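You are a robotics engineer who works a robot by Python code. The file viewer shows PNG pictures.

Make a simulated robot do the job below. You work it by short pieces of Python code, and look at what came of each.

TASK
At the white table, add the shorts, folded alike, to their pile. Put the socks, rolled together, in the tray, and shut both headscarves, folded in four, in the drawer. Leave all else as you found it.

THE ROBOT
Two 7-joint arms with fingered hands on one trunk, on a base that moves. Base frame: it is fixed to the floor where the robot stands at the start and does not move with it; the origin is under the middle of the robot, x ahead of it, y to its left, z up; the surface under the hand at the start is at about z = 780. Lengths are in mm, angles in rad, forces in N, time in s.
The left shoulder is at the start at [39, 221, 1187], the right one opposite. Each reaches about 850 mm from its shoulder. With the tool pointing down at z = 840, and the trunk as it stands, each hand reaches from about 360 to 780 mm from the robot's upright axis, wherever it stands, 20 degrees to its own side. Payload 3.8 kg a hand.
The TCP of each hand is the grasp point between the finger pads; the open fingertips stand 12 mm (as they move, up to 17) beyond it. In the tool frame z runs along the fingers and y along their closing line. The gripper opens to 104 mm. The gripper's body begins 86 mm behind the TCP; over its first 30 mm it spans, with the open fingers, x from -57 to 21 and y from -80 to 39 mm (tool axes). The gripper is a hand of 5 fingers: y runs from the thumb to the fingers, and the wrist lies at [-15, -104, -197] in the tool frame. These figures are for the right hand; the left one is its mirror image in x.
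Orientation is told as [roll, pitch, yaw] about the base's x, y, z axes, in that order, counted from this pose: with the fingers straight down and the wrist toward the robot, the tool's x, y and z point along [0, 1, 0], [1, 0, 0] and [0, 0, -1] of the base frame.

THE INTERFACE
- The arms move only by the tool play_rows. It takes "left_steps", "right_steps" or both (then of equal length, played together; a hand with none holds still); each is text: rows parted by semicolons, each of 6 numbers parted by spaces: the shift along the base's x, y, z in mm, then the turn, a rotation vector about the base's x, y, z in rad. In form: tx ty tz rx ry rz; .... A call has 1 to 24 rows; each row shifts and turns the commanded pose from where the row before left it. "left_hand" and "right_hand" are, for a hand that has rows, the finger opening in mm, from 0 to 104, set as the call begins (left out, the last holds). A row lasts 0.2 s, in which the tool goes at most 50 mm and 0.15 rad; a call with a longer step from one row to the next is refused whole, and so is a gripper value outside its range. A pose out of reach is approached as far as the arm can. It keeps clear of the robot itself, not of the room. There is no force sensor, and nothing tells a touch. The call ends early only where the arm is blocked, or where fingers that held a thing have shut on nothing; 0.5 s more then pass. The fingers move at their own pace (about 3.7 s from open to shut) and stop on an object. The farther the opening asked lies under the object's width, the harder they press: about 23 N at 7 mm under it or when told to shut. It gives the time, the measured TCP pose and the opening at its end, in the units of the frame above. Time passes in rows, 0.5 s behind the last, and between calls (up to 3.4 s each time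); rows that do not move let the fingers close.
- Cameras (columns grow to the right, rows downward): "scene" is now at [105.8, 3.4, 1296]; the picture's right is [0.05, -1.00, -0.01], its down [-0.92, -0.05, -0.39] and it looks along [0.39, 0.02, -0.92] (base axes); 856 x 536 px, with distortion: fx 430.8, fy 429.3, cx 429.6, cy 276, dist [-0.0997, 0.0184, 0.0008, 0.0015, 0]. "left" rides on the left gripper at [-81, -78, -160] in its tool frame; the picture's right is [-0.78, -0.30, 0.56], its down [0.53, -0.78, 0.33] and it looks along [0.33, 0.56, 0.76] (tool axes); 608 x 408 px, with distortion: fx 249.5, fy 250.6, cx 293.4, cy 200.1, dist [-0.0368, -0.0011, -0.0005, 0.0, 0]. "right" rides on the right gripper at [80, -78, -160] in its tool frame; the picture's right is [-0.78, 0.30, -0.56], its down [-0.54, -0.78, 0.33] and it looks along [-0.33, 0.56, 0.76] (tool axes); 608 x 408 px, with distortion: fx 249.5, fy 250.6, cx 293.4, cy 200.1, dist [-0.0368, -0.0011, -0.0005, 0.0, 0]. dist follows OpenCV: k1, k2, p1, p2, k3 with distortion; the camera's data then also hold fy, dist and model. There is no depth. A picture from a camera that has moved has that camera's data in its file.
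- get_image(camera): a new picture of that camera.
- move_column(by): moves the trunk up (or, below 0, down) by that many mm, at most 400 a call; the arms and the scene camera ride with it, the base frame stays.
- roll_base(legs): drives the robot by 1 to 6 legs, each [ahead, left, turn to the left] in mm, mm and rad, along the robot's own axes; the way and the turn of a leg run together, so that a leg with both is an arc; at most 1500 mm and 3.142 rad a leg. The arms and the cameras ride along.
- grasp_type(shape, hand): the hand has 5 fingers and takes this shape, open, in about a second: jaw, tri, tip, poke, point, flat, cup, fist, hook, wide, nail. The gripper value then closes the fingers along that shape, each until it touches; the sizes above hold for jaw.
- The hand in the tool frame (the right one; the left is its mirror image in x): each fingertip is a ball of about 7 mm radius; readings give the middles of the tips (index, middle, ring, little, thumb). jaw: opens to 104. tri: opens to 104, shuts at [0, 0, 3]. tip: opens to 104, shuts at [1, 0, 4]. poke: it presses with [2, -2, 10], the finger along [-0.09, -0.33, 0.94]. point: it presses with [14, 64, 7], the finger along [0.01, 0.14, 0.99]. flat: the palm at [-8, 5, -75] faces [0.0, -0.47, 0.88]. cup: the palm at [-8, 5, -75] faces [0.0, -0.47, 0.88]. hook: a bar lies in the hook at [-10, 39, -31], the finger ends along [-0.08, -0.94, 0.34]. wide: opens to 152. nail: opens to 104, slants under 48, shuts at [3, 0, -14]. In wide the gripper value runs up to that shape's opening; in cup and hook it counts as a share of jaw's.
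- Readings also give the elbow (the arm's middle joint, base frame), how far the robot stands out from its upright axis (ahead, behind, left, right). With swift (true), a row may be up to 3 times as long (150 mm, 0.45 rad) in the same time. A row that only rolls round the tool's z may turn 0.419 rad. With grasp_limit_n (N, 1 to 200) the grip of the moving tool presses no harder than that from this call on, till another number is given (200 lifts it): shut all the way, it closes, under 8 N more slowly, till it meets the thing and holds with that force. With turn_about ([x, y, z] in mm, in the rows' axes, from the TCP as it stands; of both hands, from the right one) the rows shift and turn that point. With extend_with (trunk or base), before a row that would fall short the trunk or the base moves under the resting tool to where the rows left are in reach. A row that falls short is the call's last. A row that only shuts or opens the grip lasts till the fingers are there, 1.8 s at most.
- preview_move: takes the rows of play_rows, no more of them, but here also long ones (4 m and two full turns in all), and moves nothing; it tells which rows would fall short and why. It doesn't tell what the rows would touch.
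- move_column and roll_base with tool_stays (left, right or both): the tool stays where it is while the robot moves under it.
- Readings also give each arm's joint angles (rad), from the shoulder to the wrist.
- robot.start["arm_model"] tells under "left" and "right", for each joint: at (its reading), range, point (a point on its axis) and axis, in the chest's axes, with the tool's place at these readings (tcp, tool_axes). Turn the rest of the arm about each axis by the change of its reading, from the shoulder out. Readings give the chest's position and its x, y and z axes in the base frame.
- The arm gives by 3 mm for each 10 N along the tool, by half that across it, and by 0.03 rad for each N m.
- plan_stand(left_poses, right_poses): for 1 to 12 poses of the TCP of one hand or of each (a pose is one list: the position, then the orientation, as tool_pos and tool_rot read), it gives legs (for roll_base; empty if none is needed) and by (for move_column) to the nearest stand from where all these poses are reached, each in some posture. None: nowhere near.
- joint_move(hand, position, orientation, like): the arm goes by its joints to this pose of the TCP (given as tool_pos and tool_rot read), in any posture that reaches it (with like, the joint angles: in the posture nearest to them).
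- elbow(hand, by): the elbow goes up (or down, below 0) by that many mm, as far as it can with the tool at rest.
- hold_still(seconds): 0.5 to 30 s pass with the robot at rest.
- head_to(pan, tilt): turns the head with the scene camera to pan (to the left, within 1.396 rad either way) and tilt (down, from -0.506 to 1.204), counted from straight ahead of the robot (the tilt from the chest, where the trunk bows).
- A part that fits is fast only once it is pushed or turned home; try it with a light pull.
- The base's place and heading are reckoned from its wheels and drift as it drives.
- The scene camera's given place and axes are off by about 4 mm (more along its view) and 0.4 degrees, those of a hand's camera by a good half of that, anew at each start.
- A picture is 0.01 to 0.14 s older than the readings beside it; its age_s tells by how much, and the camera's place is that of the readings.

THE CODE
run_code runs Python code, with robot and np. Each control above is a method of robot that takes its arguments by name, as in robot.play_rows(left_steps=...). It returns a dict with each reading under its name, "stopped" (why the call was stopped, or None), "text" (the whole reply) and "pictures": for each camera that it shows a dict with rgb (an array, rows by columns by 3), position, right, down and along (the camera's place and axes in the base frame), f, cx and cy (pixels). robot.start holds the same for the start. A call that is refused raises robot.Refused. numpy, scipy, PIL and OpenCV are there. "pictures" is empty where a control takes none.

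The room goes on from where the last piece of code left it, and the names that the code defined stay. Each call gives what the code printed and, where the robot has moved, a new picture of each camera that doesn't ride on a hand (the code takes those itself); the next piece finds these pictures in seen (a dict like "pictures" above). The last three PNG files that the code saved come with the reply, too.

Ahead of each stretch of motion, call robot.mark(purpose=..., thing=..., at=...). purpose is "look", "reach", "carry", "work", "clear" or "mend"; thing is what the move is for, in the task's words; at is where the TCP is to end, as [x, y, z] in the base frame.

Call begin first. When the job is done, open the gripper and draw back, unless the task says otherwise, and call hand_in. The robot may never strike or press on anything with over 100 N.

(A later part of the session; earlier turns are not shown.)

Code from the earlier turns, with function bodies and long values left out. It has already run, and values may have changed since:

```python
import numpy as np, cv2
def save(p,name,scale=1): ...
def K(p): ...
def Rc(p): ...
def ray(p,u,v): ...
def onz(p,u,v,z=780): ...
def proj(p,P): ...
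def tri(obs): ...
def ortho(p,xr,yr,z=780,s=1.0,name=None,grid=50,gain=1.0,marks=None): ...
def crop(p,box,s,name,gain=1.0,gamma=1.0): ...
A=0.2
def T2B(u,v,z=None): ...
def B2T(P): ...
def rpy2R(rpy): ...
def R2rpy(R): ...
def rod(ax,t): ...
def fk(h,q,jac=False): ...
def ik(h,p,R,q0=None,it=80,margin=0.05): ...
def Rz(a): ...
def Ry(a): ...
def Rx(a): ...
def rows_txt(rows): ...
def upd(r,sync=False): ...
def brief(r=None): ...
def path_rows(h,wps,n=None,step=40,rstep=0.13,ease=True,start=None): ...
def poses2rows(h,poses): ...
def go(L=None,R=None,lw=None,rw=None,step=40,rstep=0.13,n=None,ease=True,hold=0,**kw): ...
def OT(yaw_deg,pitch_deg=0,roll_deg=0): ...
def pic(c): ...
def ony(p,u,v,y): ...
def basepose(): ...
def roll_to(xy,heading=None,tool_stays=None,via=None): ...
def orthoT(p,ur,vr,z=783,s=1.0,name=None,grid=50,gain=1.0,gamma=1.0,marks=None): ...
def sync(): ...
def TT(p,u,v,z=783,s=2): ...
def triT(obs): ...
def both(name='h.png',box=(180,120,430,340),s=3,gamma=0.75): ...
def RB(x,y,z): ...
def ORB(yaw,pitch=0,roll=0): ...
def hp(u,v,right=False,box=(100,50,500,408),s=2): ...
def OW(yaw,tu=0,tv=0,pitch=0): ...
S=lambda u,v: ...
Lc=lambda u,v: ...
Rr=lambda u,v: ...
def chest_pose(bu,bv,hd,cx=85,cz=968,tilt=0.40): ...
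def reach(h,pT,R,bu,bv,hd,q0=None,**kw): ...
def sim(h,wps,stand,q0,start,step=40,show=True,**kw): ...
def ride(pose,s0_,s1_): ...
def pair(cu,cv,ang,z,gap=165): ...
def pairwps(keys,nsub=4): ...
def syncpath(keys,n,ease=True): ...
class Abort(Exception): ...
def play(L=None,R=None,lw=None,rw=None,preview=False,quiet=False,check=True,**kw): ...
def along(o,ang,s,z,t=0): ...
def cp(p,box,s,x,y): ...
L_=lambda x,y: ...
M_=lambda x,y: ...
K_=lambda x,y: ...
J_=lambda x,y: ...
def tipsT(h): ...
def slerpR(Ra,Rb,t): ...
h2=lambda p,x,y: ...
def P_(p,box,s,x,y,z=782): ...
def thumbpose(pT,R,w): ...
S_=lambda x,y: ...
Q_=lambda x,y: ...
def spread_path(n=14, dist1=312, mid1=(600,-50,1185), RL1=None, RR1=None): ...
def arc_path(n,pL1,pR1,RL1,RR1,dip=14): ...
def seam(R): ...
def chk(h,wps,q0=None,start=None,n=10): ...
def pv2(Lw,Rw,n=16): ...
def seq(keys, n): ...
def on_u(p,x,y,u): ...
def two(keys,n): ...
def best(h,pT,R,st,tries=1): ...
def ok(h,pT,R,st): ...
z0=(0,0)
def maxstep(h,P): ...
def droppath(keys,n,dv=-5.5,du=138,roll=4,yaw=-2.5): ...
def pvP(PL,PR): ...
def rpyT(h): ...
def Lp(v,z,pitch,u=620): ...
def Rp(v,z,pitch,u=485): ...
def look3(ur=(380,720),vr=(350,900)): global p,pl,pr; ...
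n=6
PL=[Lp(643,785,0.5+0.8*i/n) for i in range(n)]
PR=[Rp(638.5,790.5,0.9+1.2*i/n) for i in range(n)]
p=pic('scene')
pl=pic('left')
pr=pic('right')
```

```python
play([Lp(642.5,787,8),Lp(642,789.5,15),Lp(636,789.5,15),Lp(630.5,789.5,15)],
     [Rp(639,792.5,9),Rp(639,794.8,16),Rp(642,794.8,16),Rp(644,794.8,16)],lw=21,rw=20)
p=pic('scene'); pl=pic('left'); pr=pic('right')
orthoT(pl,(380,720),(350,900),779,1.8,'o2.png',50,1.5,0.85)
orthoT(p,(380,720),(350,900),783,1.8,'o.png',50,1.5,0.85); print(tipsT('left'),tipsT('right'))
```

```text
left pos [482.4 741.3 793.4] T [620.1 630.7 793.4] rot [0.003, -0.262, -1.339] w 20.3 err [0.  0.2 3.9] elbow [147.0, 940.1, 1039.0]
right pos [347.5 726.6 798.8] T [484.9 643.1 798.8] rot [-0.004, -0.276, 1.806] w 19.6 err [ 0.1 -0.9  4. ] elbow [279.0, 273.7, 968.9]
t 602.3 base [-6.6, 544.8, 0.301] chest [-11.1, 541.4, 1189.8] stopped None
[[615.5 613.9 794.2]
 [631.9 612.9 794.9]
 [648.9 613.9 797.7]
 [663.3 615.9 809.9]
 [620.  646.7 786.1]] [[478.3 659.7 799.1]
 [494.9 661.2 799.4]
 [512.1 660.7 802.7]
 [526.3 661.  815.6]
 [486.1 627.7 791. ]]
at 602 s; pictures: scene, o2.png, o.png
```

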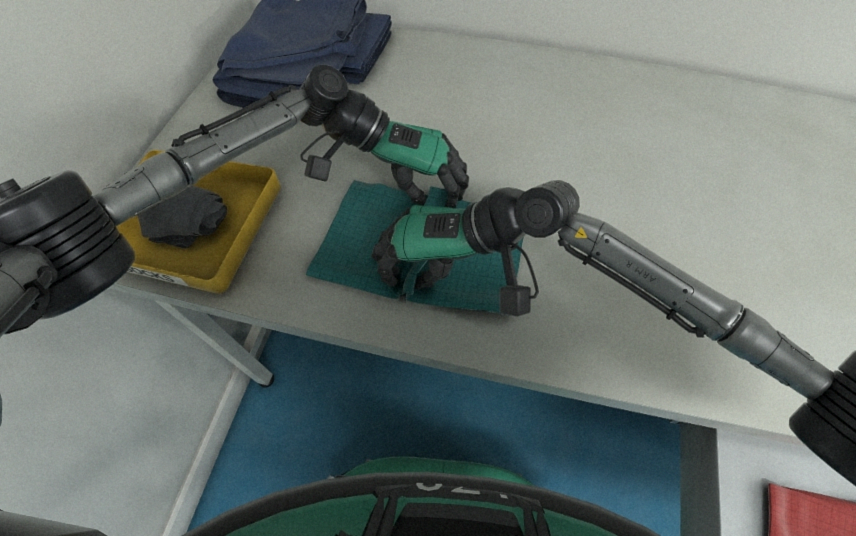

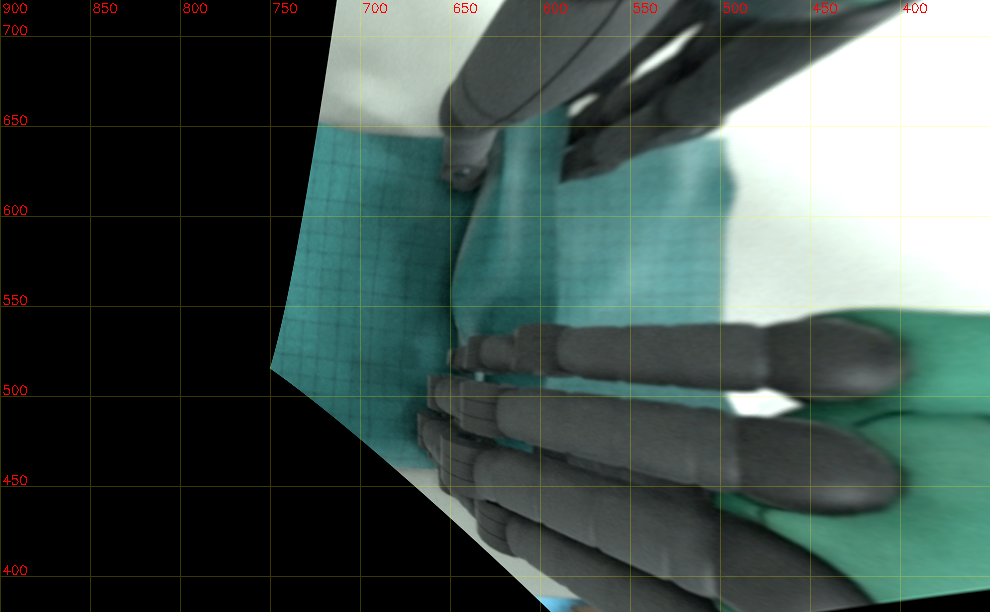

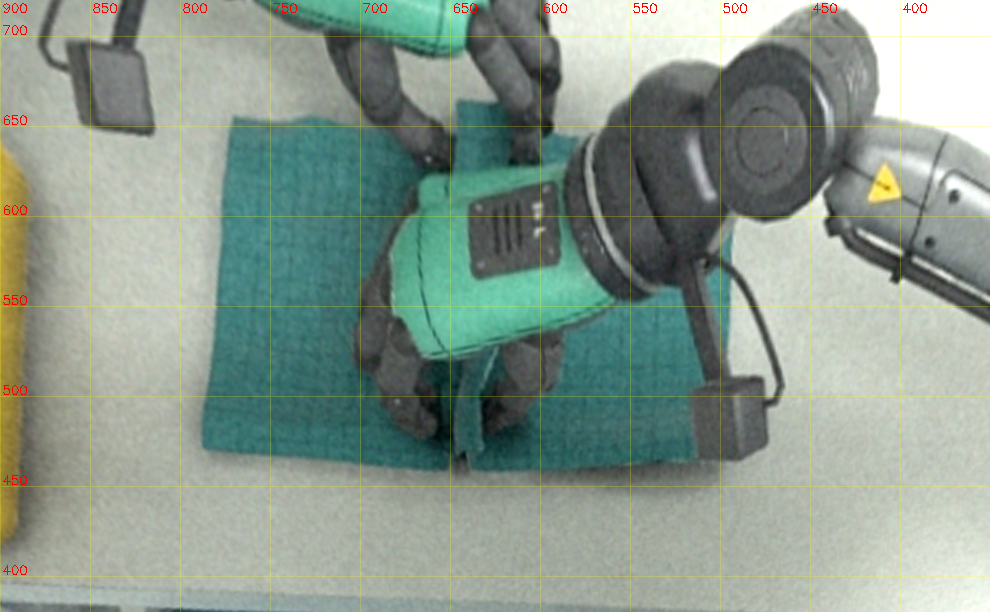

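```python
play([Lp(630.5,787.5,8),Lp(630.5,785.3,0.5)],[Rp(644,792.8,8),Rp(644,790.8,1)],quiet=True); print(tipsT('left'),tipsT('right'))
n=6
PL=[Lp(630.5+7.5*min(1,(i+1)/5),785.6,0.5+2*i/n) for i in range(n)]; PR=[Rp(644-3*min(1,(i+1)/5),791.2,1+2*i/n) for i in range(n)]
play(PL,PR,lw=0,rw=0)
p=pic('scene'); pl=pic('left'); pr=pic('right')
crop(pr,(230,160,420,360),5.5,'r.png',2.0,0.8)
crop(pl,(250,130,480,350),4.8,'l.png',2.0,0.8)
orthoT(p,(380,720),(350,900),783,1.8,'o.png',50,1.5,0.85); print(tipsT('left'),tipsT('right'))
```

```text
[[616.  612.2 785.9]
 [632.2 612.5 785.7]
 [649.5 611.5 789. ]
 [664.  610.4 801.1]
 [620.3 647.6 785.8]] [[478.2 660.5 790.5]
 [494.8 661.9 790.5]
 [512.  662.3 793.9]
 [526.1 665.9 806.4]
 [485.4 626.3 790.7]]
left pos [481.2 747.4 788.4] T [620.1 636.9 788.4] rot [0.004, -0.04, -1.337] w 8.4 err [ 0.3 -1.1  2.8] elbow [161.1, 942.1, 1061.0]
right pos [347.9 724.7 795.2] T [484.9 641.1 795.2] rot [-0.007, -0.042, 1.805] w 0.0 err [-0.1  0.1  4. ] elbow [300.0, 301.9, 981.0]
t 605.2 base [-6.6, 544.8, 0.301] chest [-10.6, 541.4, 1189.5] stopped None
[[614.5 626.6 785.6]
 [632.  627.1 786.1]
 [648.8 631.9 788.7]
 [663.1 631.2 800.5]
 [618.  643.1 787.4]] [[479.6 646.5 789.9]
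 [496.  646.  791.4]
 [512.8 644.2 794. ]
 [527.9 643.9 807.4]
 [486.5 627.9 790.8]]
at 605 s; pictures: scene, r.png, l.png, o.png
```

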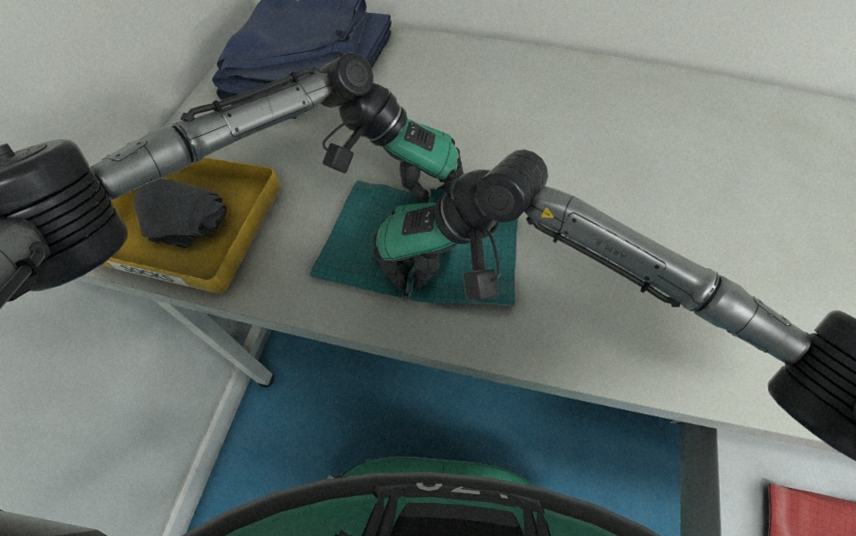

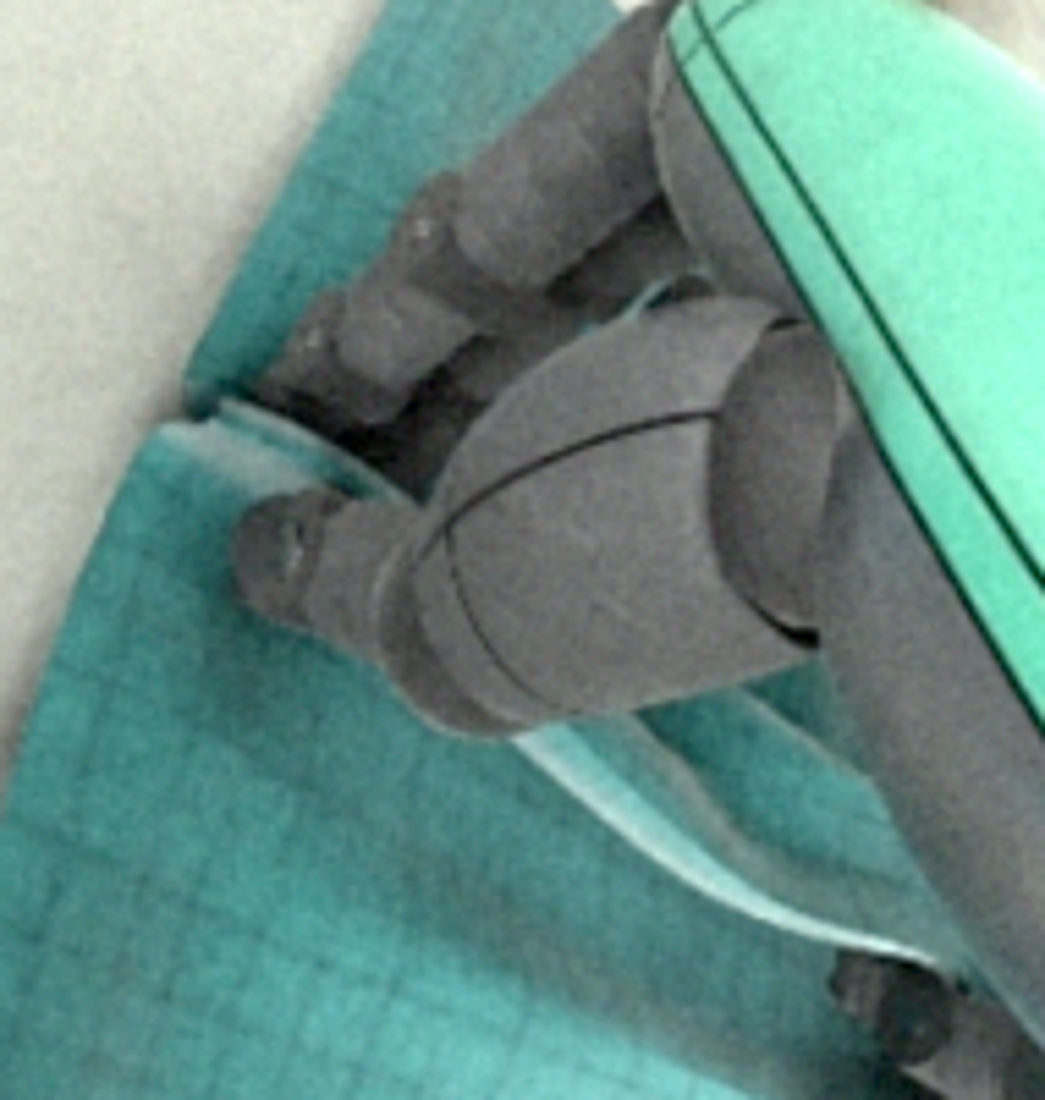

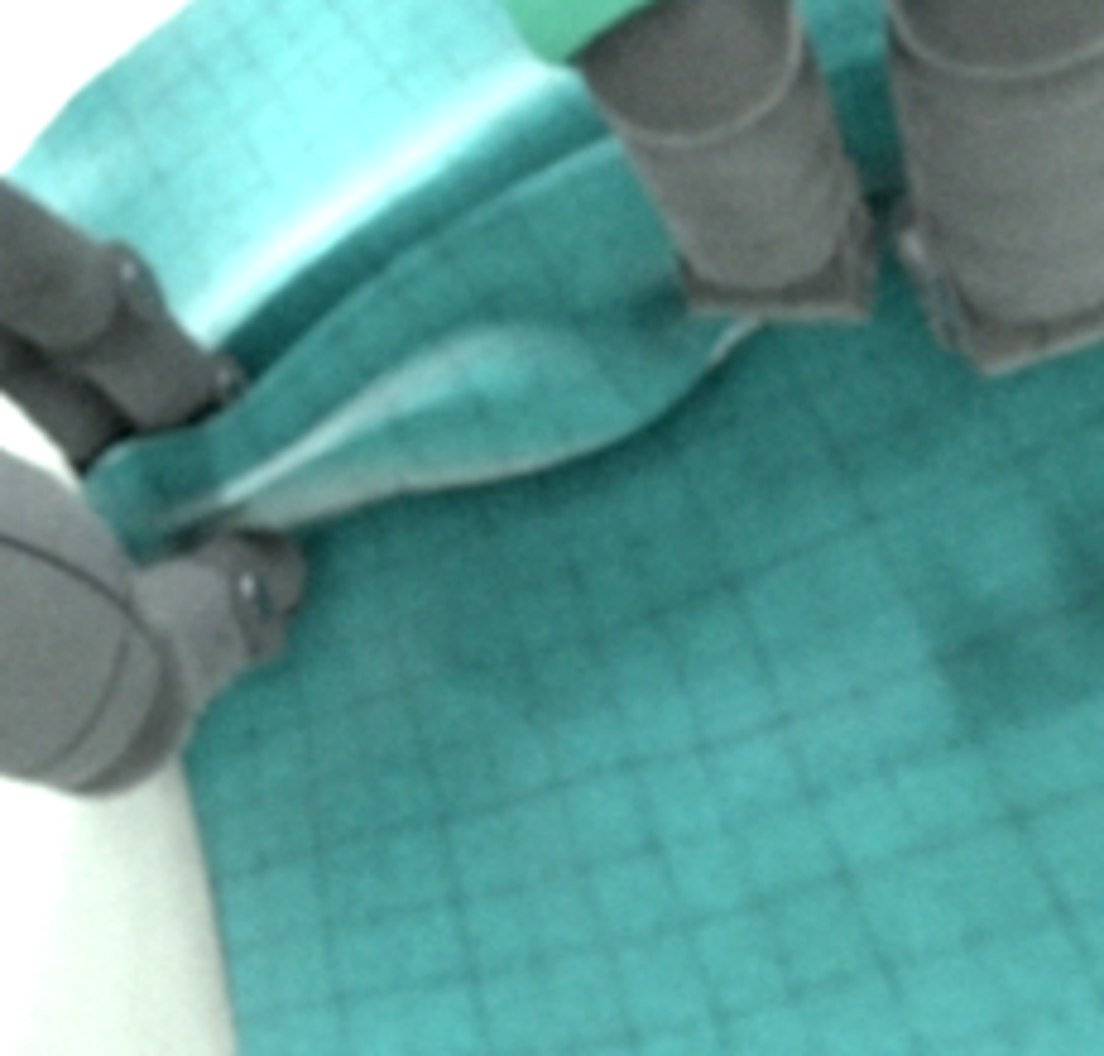

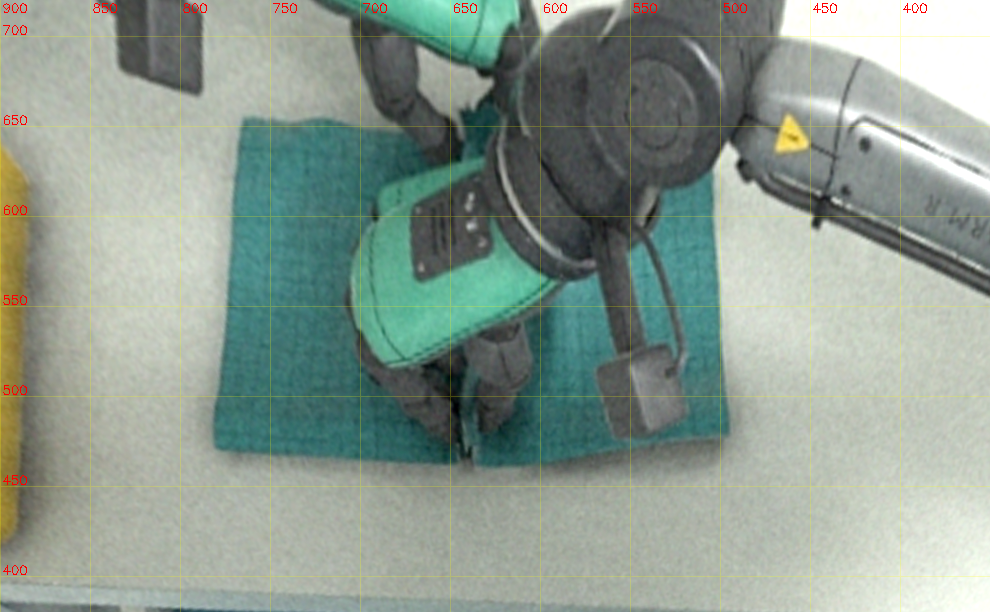

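```python
robot.mark(purpose='work',thing='teal headscarf',at=[float(x) for x in T2B(485,641,970)])
PL=[Lp(637.5,789,2.5),Lp(637.5,791,2.5)]+seq([(0,(620,637.5,791),(-88,2.5,0)),(0.3,(620,638,825),(-88,2,0)),(1,(620,639,962),(-88,2,0))],10)
PR=[Rp(641,795,3),Rp(641,797,2.5)]+seq([(0,(485,641,797),(92,2.5,0)),(0.3,(485,641,831),(92,1,0)),(1,(485,641,968),(92,-2,0))],10)
play(PL,PR)
p=pic('scene'); pl=pic('left'); pr=pic('right'); save(p,'s.png',1.6); save(pr,'r.png',1.6); save(pl,'l.png',1.6)
```

```text
left pos [480.6 749.8 962.5] T [620.  639.4 962.5] rot [-0.003, -0.037, -1.337] w 1.8 err [-0.1  0.4  0.5] elbow [161.1, 975.1, 1132.1]
right pos [347.7 724.2 968.1] T [484.6 640.7 968.1] rot [0.0, 0.037, 1.805] w 0.0 err [-0.3 -0.4  0.1] elbow [350.0, 330.9, 1043.0]
t 608.2 base [-6.6, 544.8, 0.301] chest [-9.4, 541.8, 1189.3] stopped None
at 609 s; pictures: scene, s.png, r.png, l.png
```

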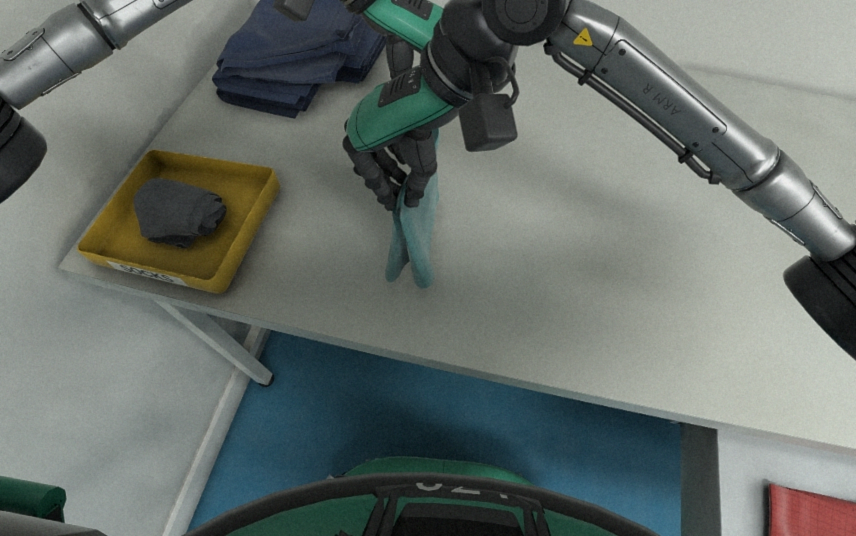

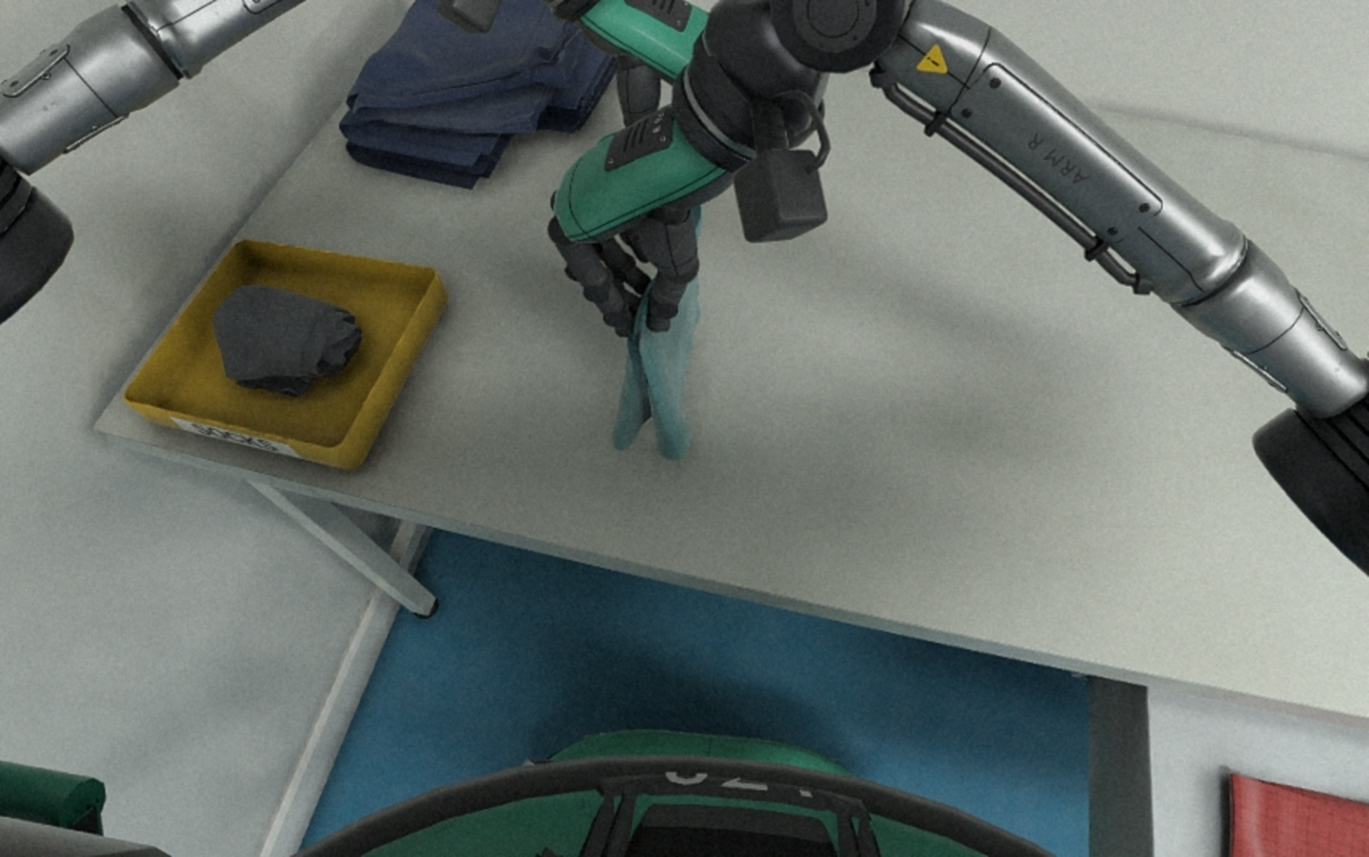

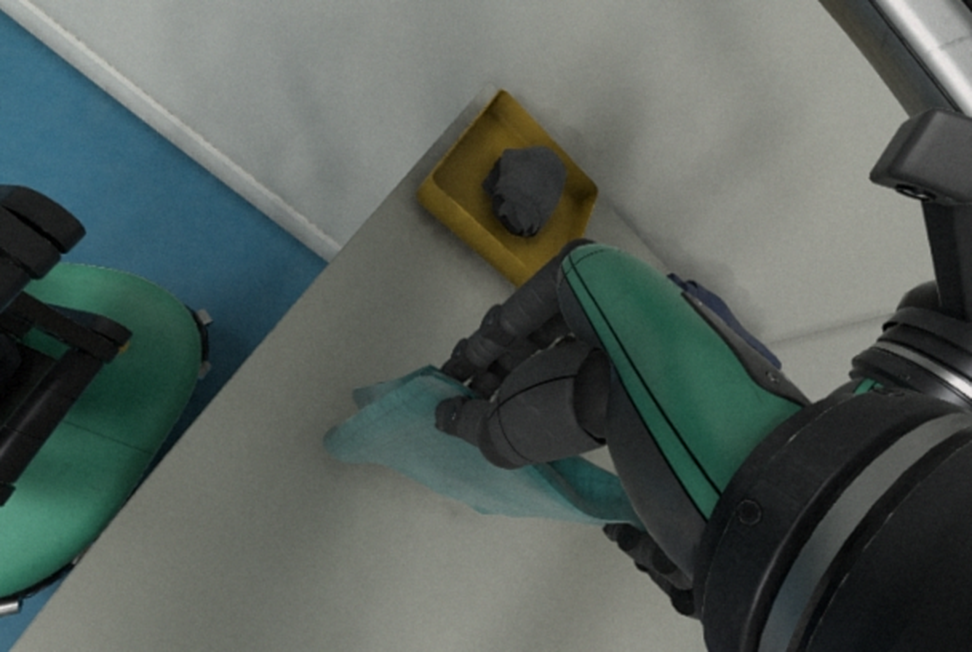

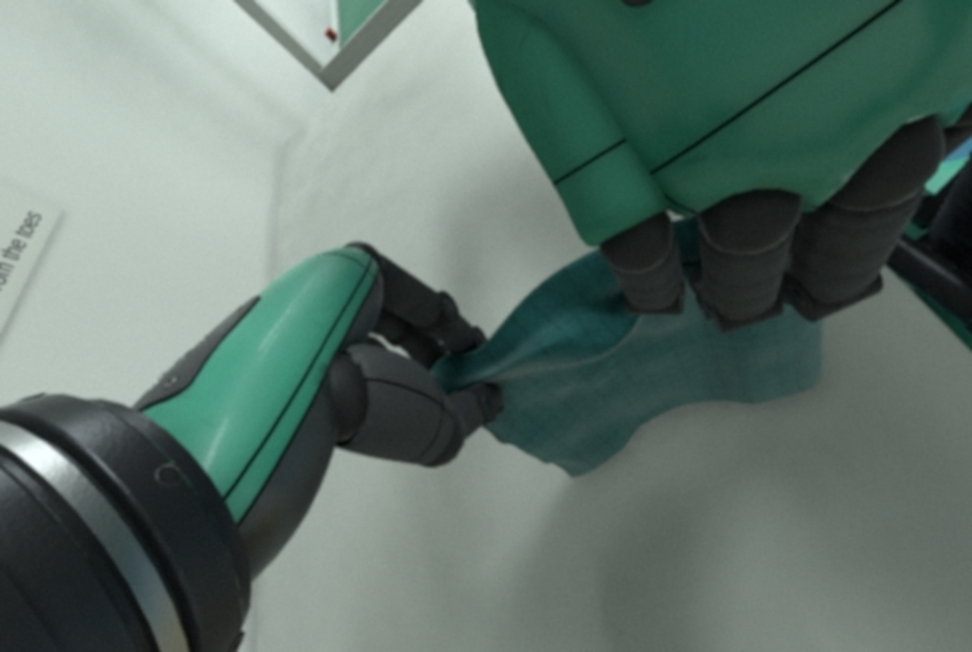

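```python
robot.mark(purpose='carry',thing='teal headscarf',at=[float(x) for x in T2B(157,75,686)])
roll_to(T2B(70,485,0)[:2],heading=A-np.radians(38)); sync()
r=robot.head_to(pan=-0.35,tilt=0.9); upd(r); sync()
bp=basepose(); bT=B2T(np.r_[bp[:2],0]); hdT=np.degrees(bp[2]-A); print(bT,hdT); brief()
p=pic('scene'); save(p,'s.png',1.5)
orthoT(p,(0,420),(-320,280),657,1.8,'o.png',50,1.2,0.9)
print(rpyT('left'),rpyT('right'))
```

```text
left pos [465.8 293.3 961.4] T [514.8 194.9 961.4] rot [-0.002, -0.037, -2.107] w 1.8 err [ 6.3  3.7 -0.6] elbow [393.0, 677.9, 1131.1]
right pos [352.6 368.  968.3] T [418.7 290.6 968.3] rot [0.0, 0.037, 1.035] w 0.0 err [5.  3.  0.3] elbow [79.9, 85.3, 1043.2]
t 611.8 base [-31.2, 485.8, -0.477] chest [-30.9, 486.4, 1189.3] stopped None
[ 65.9553506  482.41283329   0.        ] -38.78924273035673
left pos [466.  293.7 961.3] T [515.1 195.3 961.3] rot [-0.002, -0.037, -2.107] w 1.8 err [0. 0. 0.] elbow [393.0, 677.9, 1131.1]
right pos [352.8 368.4 968.3] T [419.  291.  968.3] rot [0.0, 0.037, 1.035] w 0.0 err [0. 0. 0.] elbow [79.9, 85.3, 1043.2]
t 613.2 base [-31.2, 485.9, -0.477] chest [-30.6, 486.9, 1189.3] stopped None
[-1.32181363e+02 -2.11994384e+00 -1.14591559e-01] [4.78419759e+01 2.11994384e+00 3.18055468e-15]
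at 613 s; pictures: scene, s.png, o.png
```

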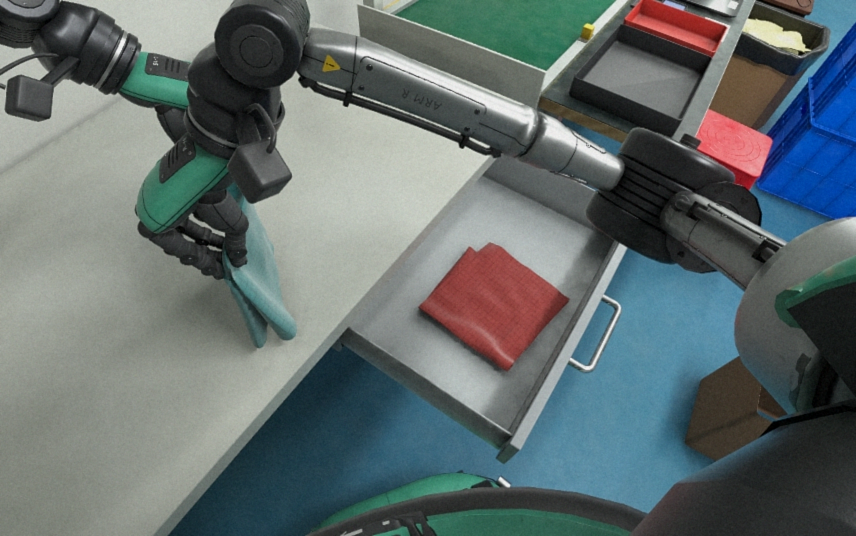

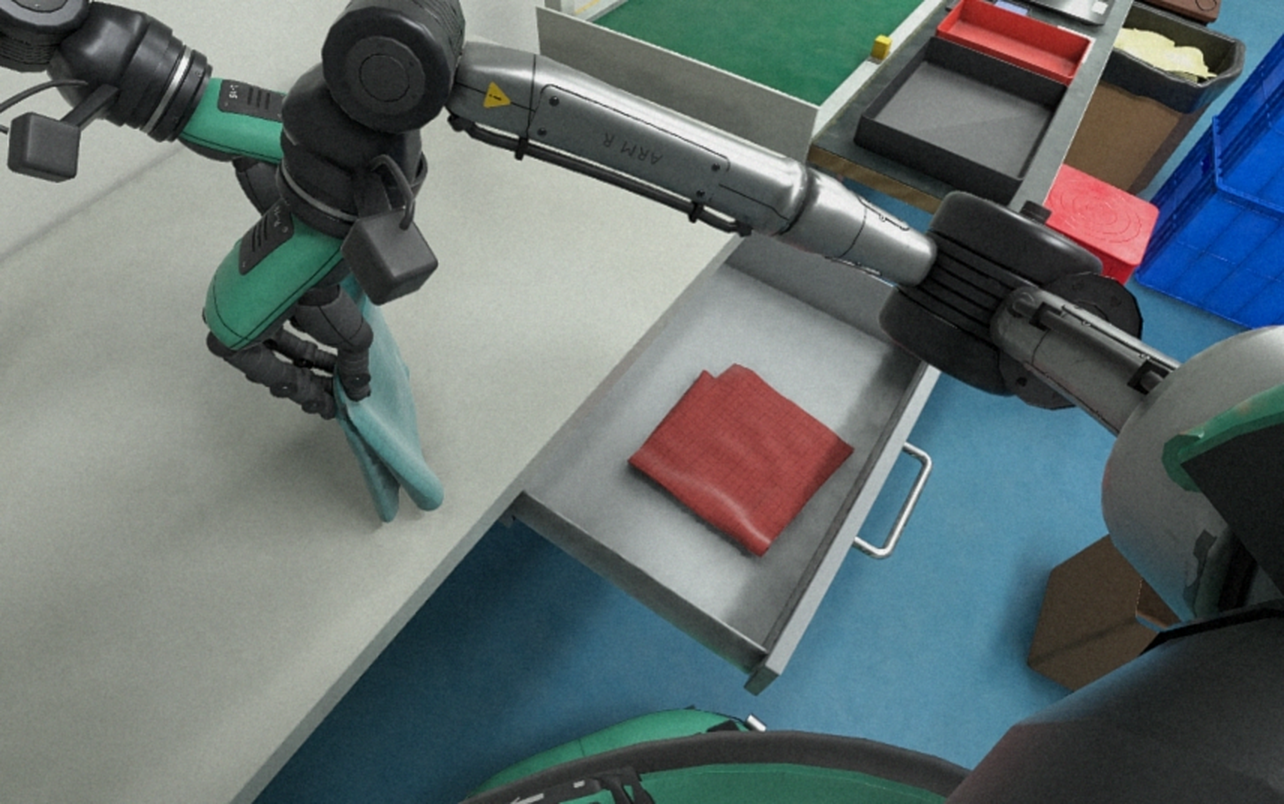

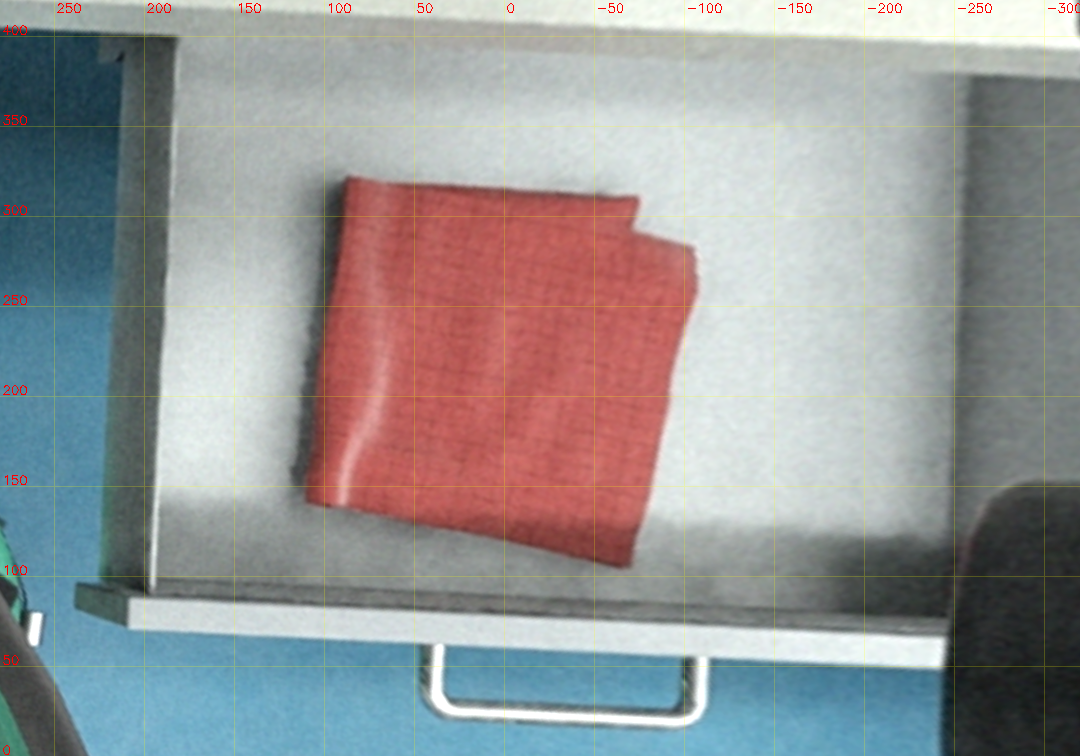

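```python
def pair(keys,n,sp=135.6):
    from scipy.interpolate import PchipInterpolator as PC
    f=PC([k[0] for k in keys],[k[1:] for k in keys]); PL=[];PR=[]
    for i in range(1,n+1):
        t=i/n; s=0.35*t*t*(3-2*t)+0.65*t; u,v,z,a,ln,rl=f(s); c,si=np.cos(np.radians(a)),np.sin(np.radians(a))
        PR.append((T2B(u,v,z),OT(a+92,-ln,-rl))); PL.append((T2B(u+sp*c,v+sp*si,z-6.5),OT(a-88,ln,rl)))
    return PL,PR
k1=[(0,419,291,968,-44.9,2,0),(0.55,220,70,958,-15,18,1.5),(0.8,163,-42,905,-4,27,3),(1,152,-76,830,-3,29,3)]
P1L,P1R=pair(k1,17)
k2=[(0,152,-76,830,-3,29,3),(0.25,153,-60,792,-3,29,3),(0.6,155,6,738,-3,25,3),(1,157,72,688,-3,20,3)]
P2L,P2R=pair(k2,11)
print(maxstep('left',P1L),maxstep('right',P1R),pvP(P1L[::2]+P2L,P1R[::2]+P2R))
play(P1L,P1R)
p=pic('scene'); pl=pic('left'); pr=pic('right'); crop(p,(340,150,680,430),3.2,'s.png',1.4,0.8); save(pr,'r.png',1.6); save(pl,'l.png',1.6)
```

```text
(np.float64(33.5), np.float64(0.085)) (np.float64(41.2), np.float64(0.085)) every row is in reach
left pos [297.6 -23.8 823.7] T [286.9 -82.4 823.7] rot [0.047, -0.503, -1.39] w 1.8 err [-0.6  0.5  0.2] elbow [269.1, 480.0, 1028.1]
right pos [163.5 -43.9 829.9] T [151.5 -75.5 829.9] rot [-0.054, 0.503, 1.749] w 0.0 err [-0.6  0.4 -0.1] elbow [-154.9, -5.9, 1113.0]
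t 617.4 base [-31.2, 485.8, -0.477] chest [-30.9, 486.8, 1189.6] stopped None
at 618 s; pictures: scene, s.png, r.png, l.png
```

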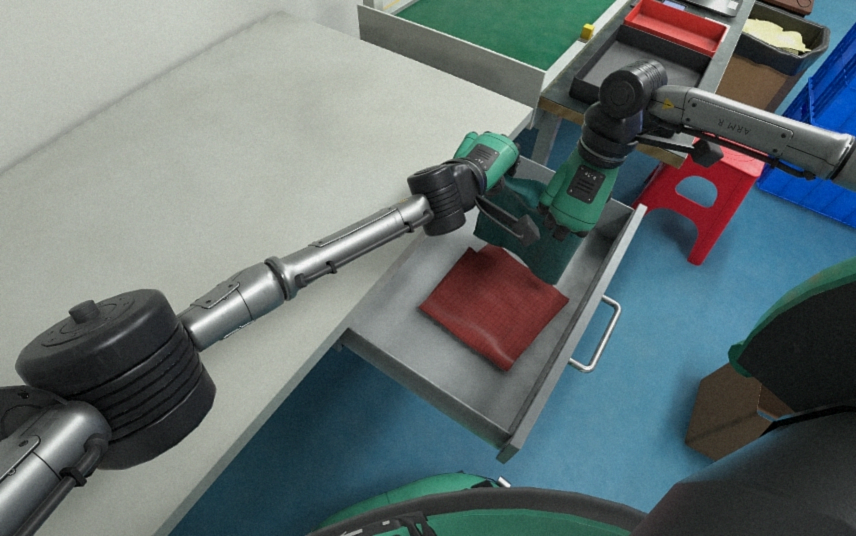

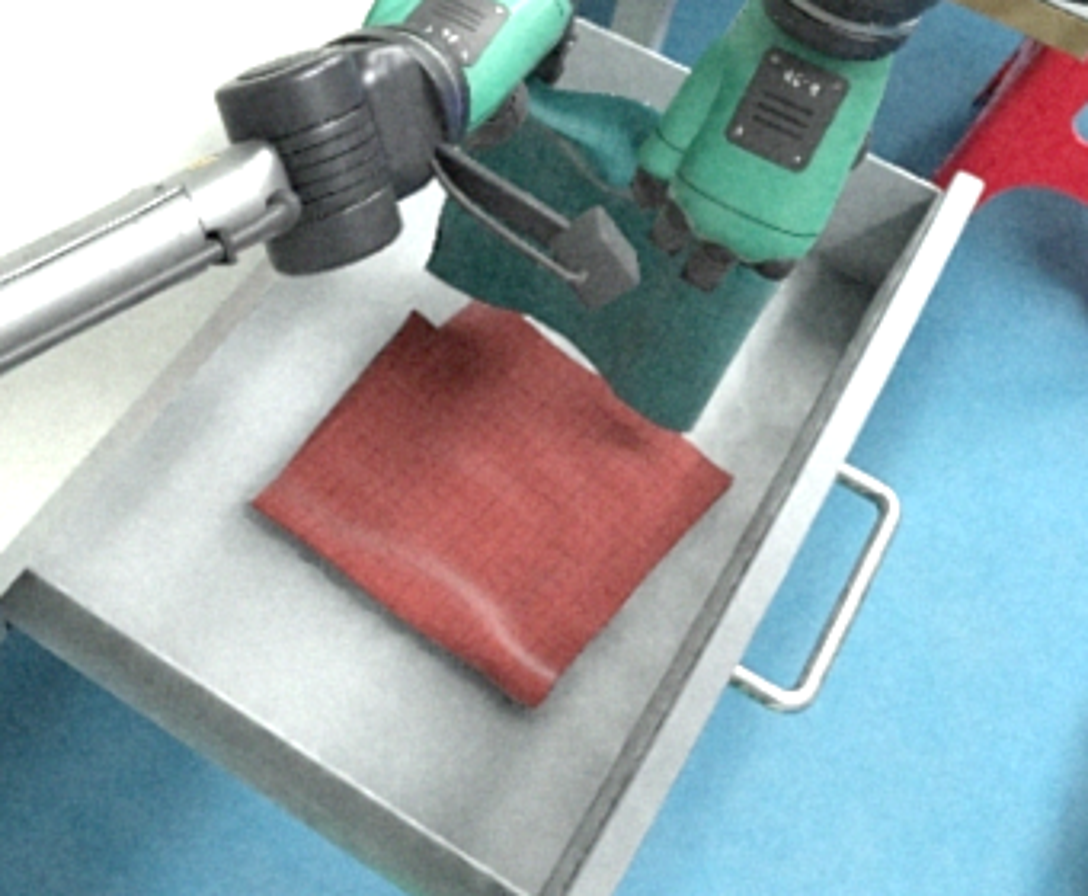

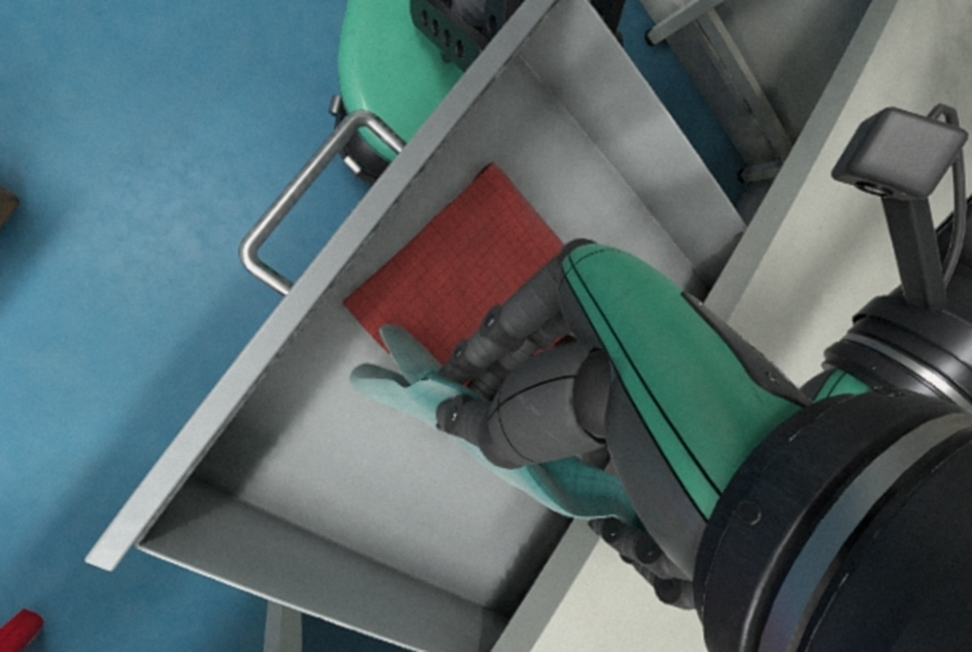

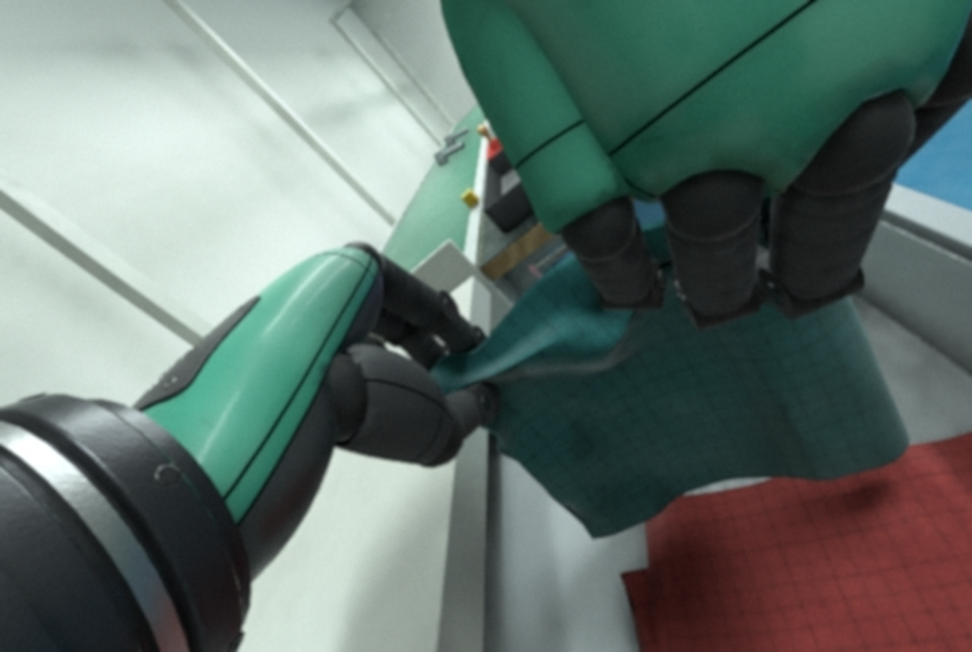

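```python
bb=(340,150)
print('near L',triT([cp(p,bb,3.2,688,432),cp(pr,z0,1.6,383,326),cp(pl,z0,1.6,905,450)]))
print('far',triT([cp(p,bb,3.2,427,268),cp(pl,z0,1.6,594,538)]))
print('near R on z=690',P_(pr,z0,1.6,352,372,690))
```

```text
near L (array([139.1, -69.7, 668.2]), array([4.8, 2.7, 4.9]))
far (array([307.9, -78.9, 690.3]), array([2.2, 2.2]))
near R on z=690 [ 131.1 -111.4]
at 618 s; pictures: none, as the robot has not moved
```

```python
k2=[(0,152,-76,830,-3,29,3),(0.2,152.5,-52,820,-3,29,3),(0.38,153.5,-30,785,-3,28,3),(0.68,155,25,733,-3,24,3),(1,157,84,689,-3,19,3)]
P2L,P2R=pair(k2,12)
play(P2L,P2R)
p=pic('scene'); pl=pic('left'); pr=pic('right'); crop(p,(360,190,660,470),3.4,'s.png',1.5,0.8); crop(pr,(100,100,500,408),2.6,'r.png',1.6,0.8); crop(pl,(200,60,608,340),2.6,'l.png',1.6,0.8)
```

```text
left pos [271.2 133.9 683. ] T [292.4  77.4 683. ] rot [0.051, -0.333, -1.391] w 1.8 err [-0.1  0.4  0.5] elbow [277.2, 600.9, 956.9]
right pos [136.6 113.7 688.6] T [156.5  84.3 688.6] rot [-0.051, 0.333, 1.754] w 0.0 err [-0.6  0.2 -0.4] elbow [-146.1, 19.0, 1045.0]
t 620.9 base [-31.2, 485.9, -0.477] chest [-30.6, 486.9, 1189.3] stopped None
at 621 s; pictures: scene, s.png, r.png, l.png
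```

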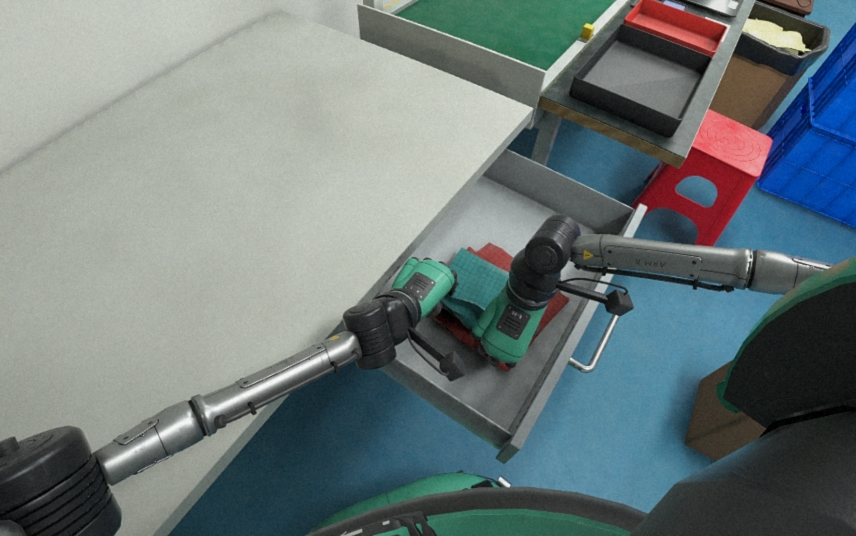

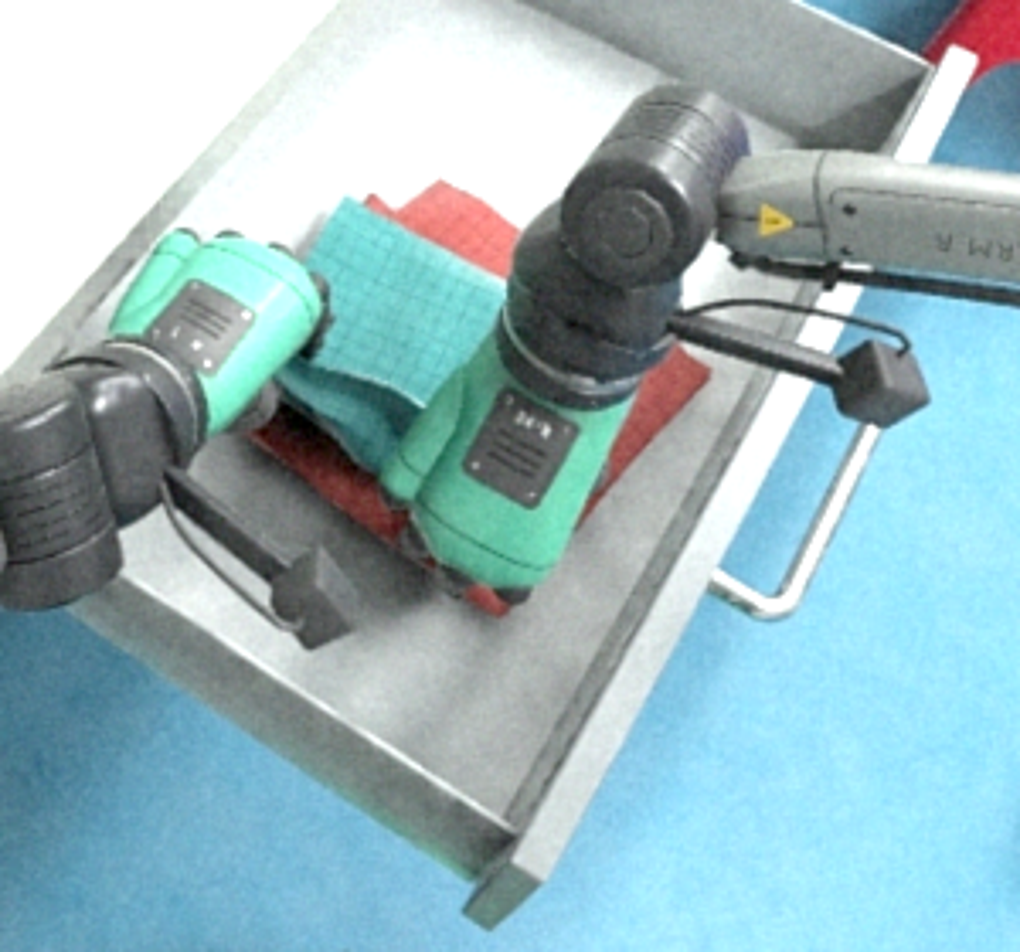

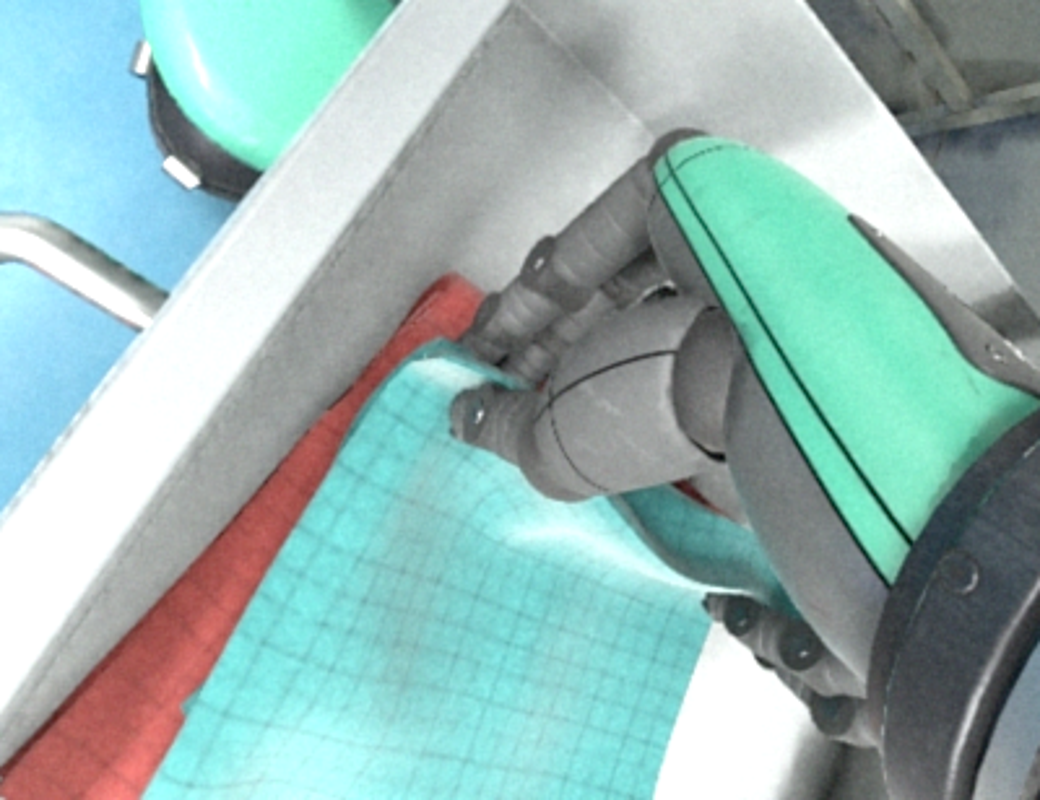

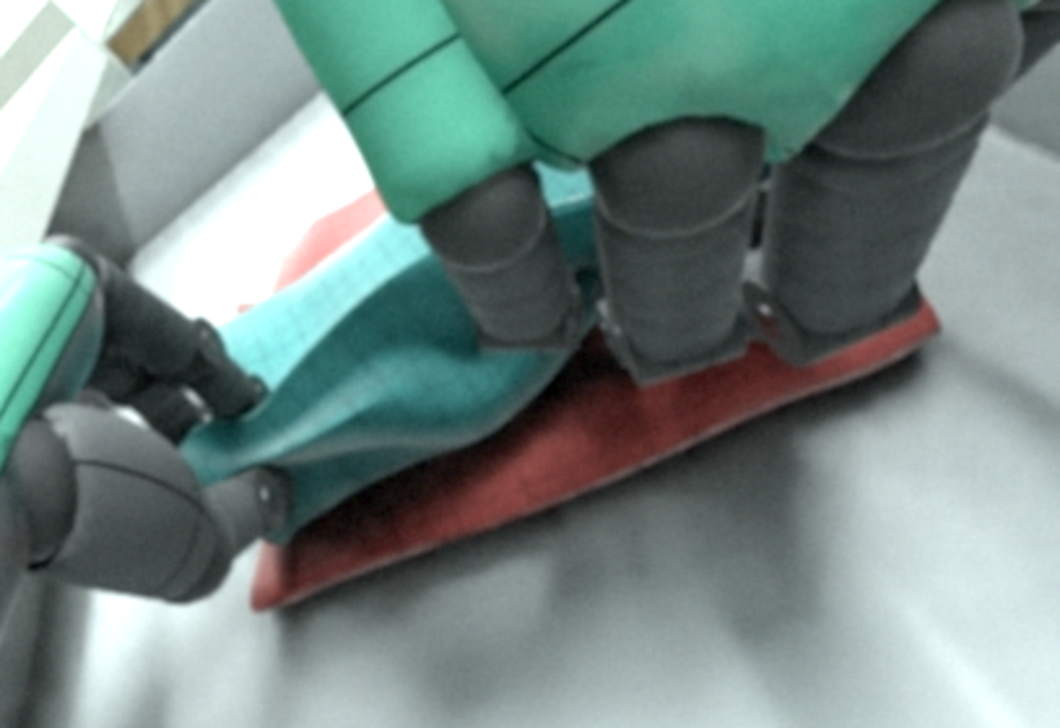

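```python
orthoT(pr,(60,400),(-160,230),668,2.6,'o1.png',50,1.6,0.8)
orthoT(p,(60,400),(-160,230),663,2.6,'o.png',50,1.5,0.8)
crop(pr,(110,300,250,408),7,'r.png',1.8,0.8)
```

```text
at 621 s; pictures: o1.png, o.png, r.png
```

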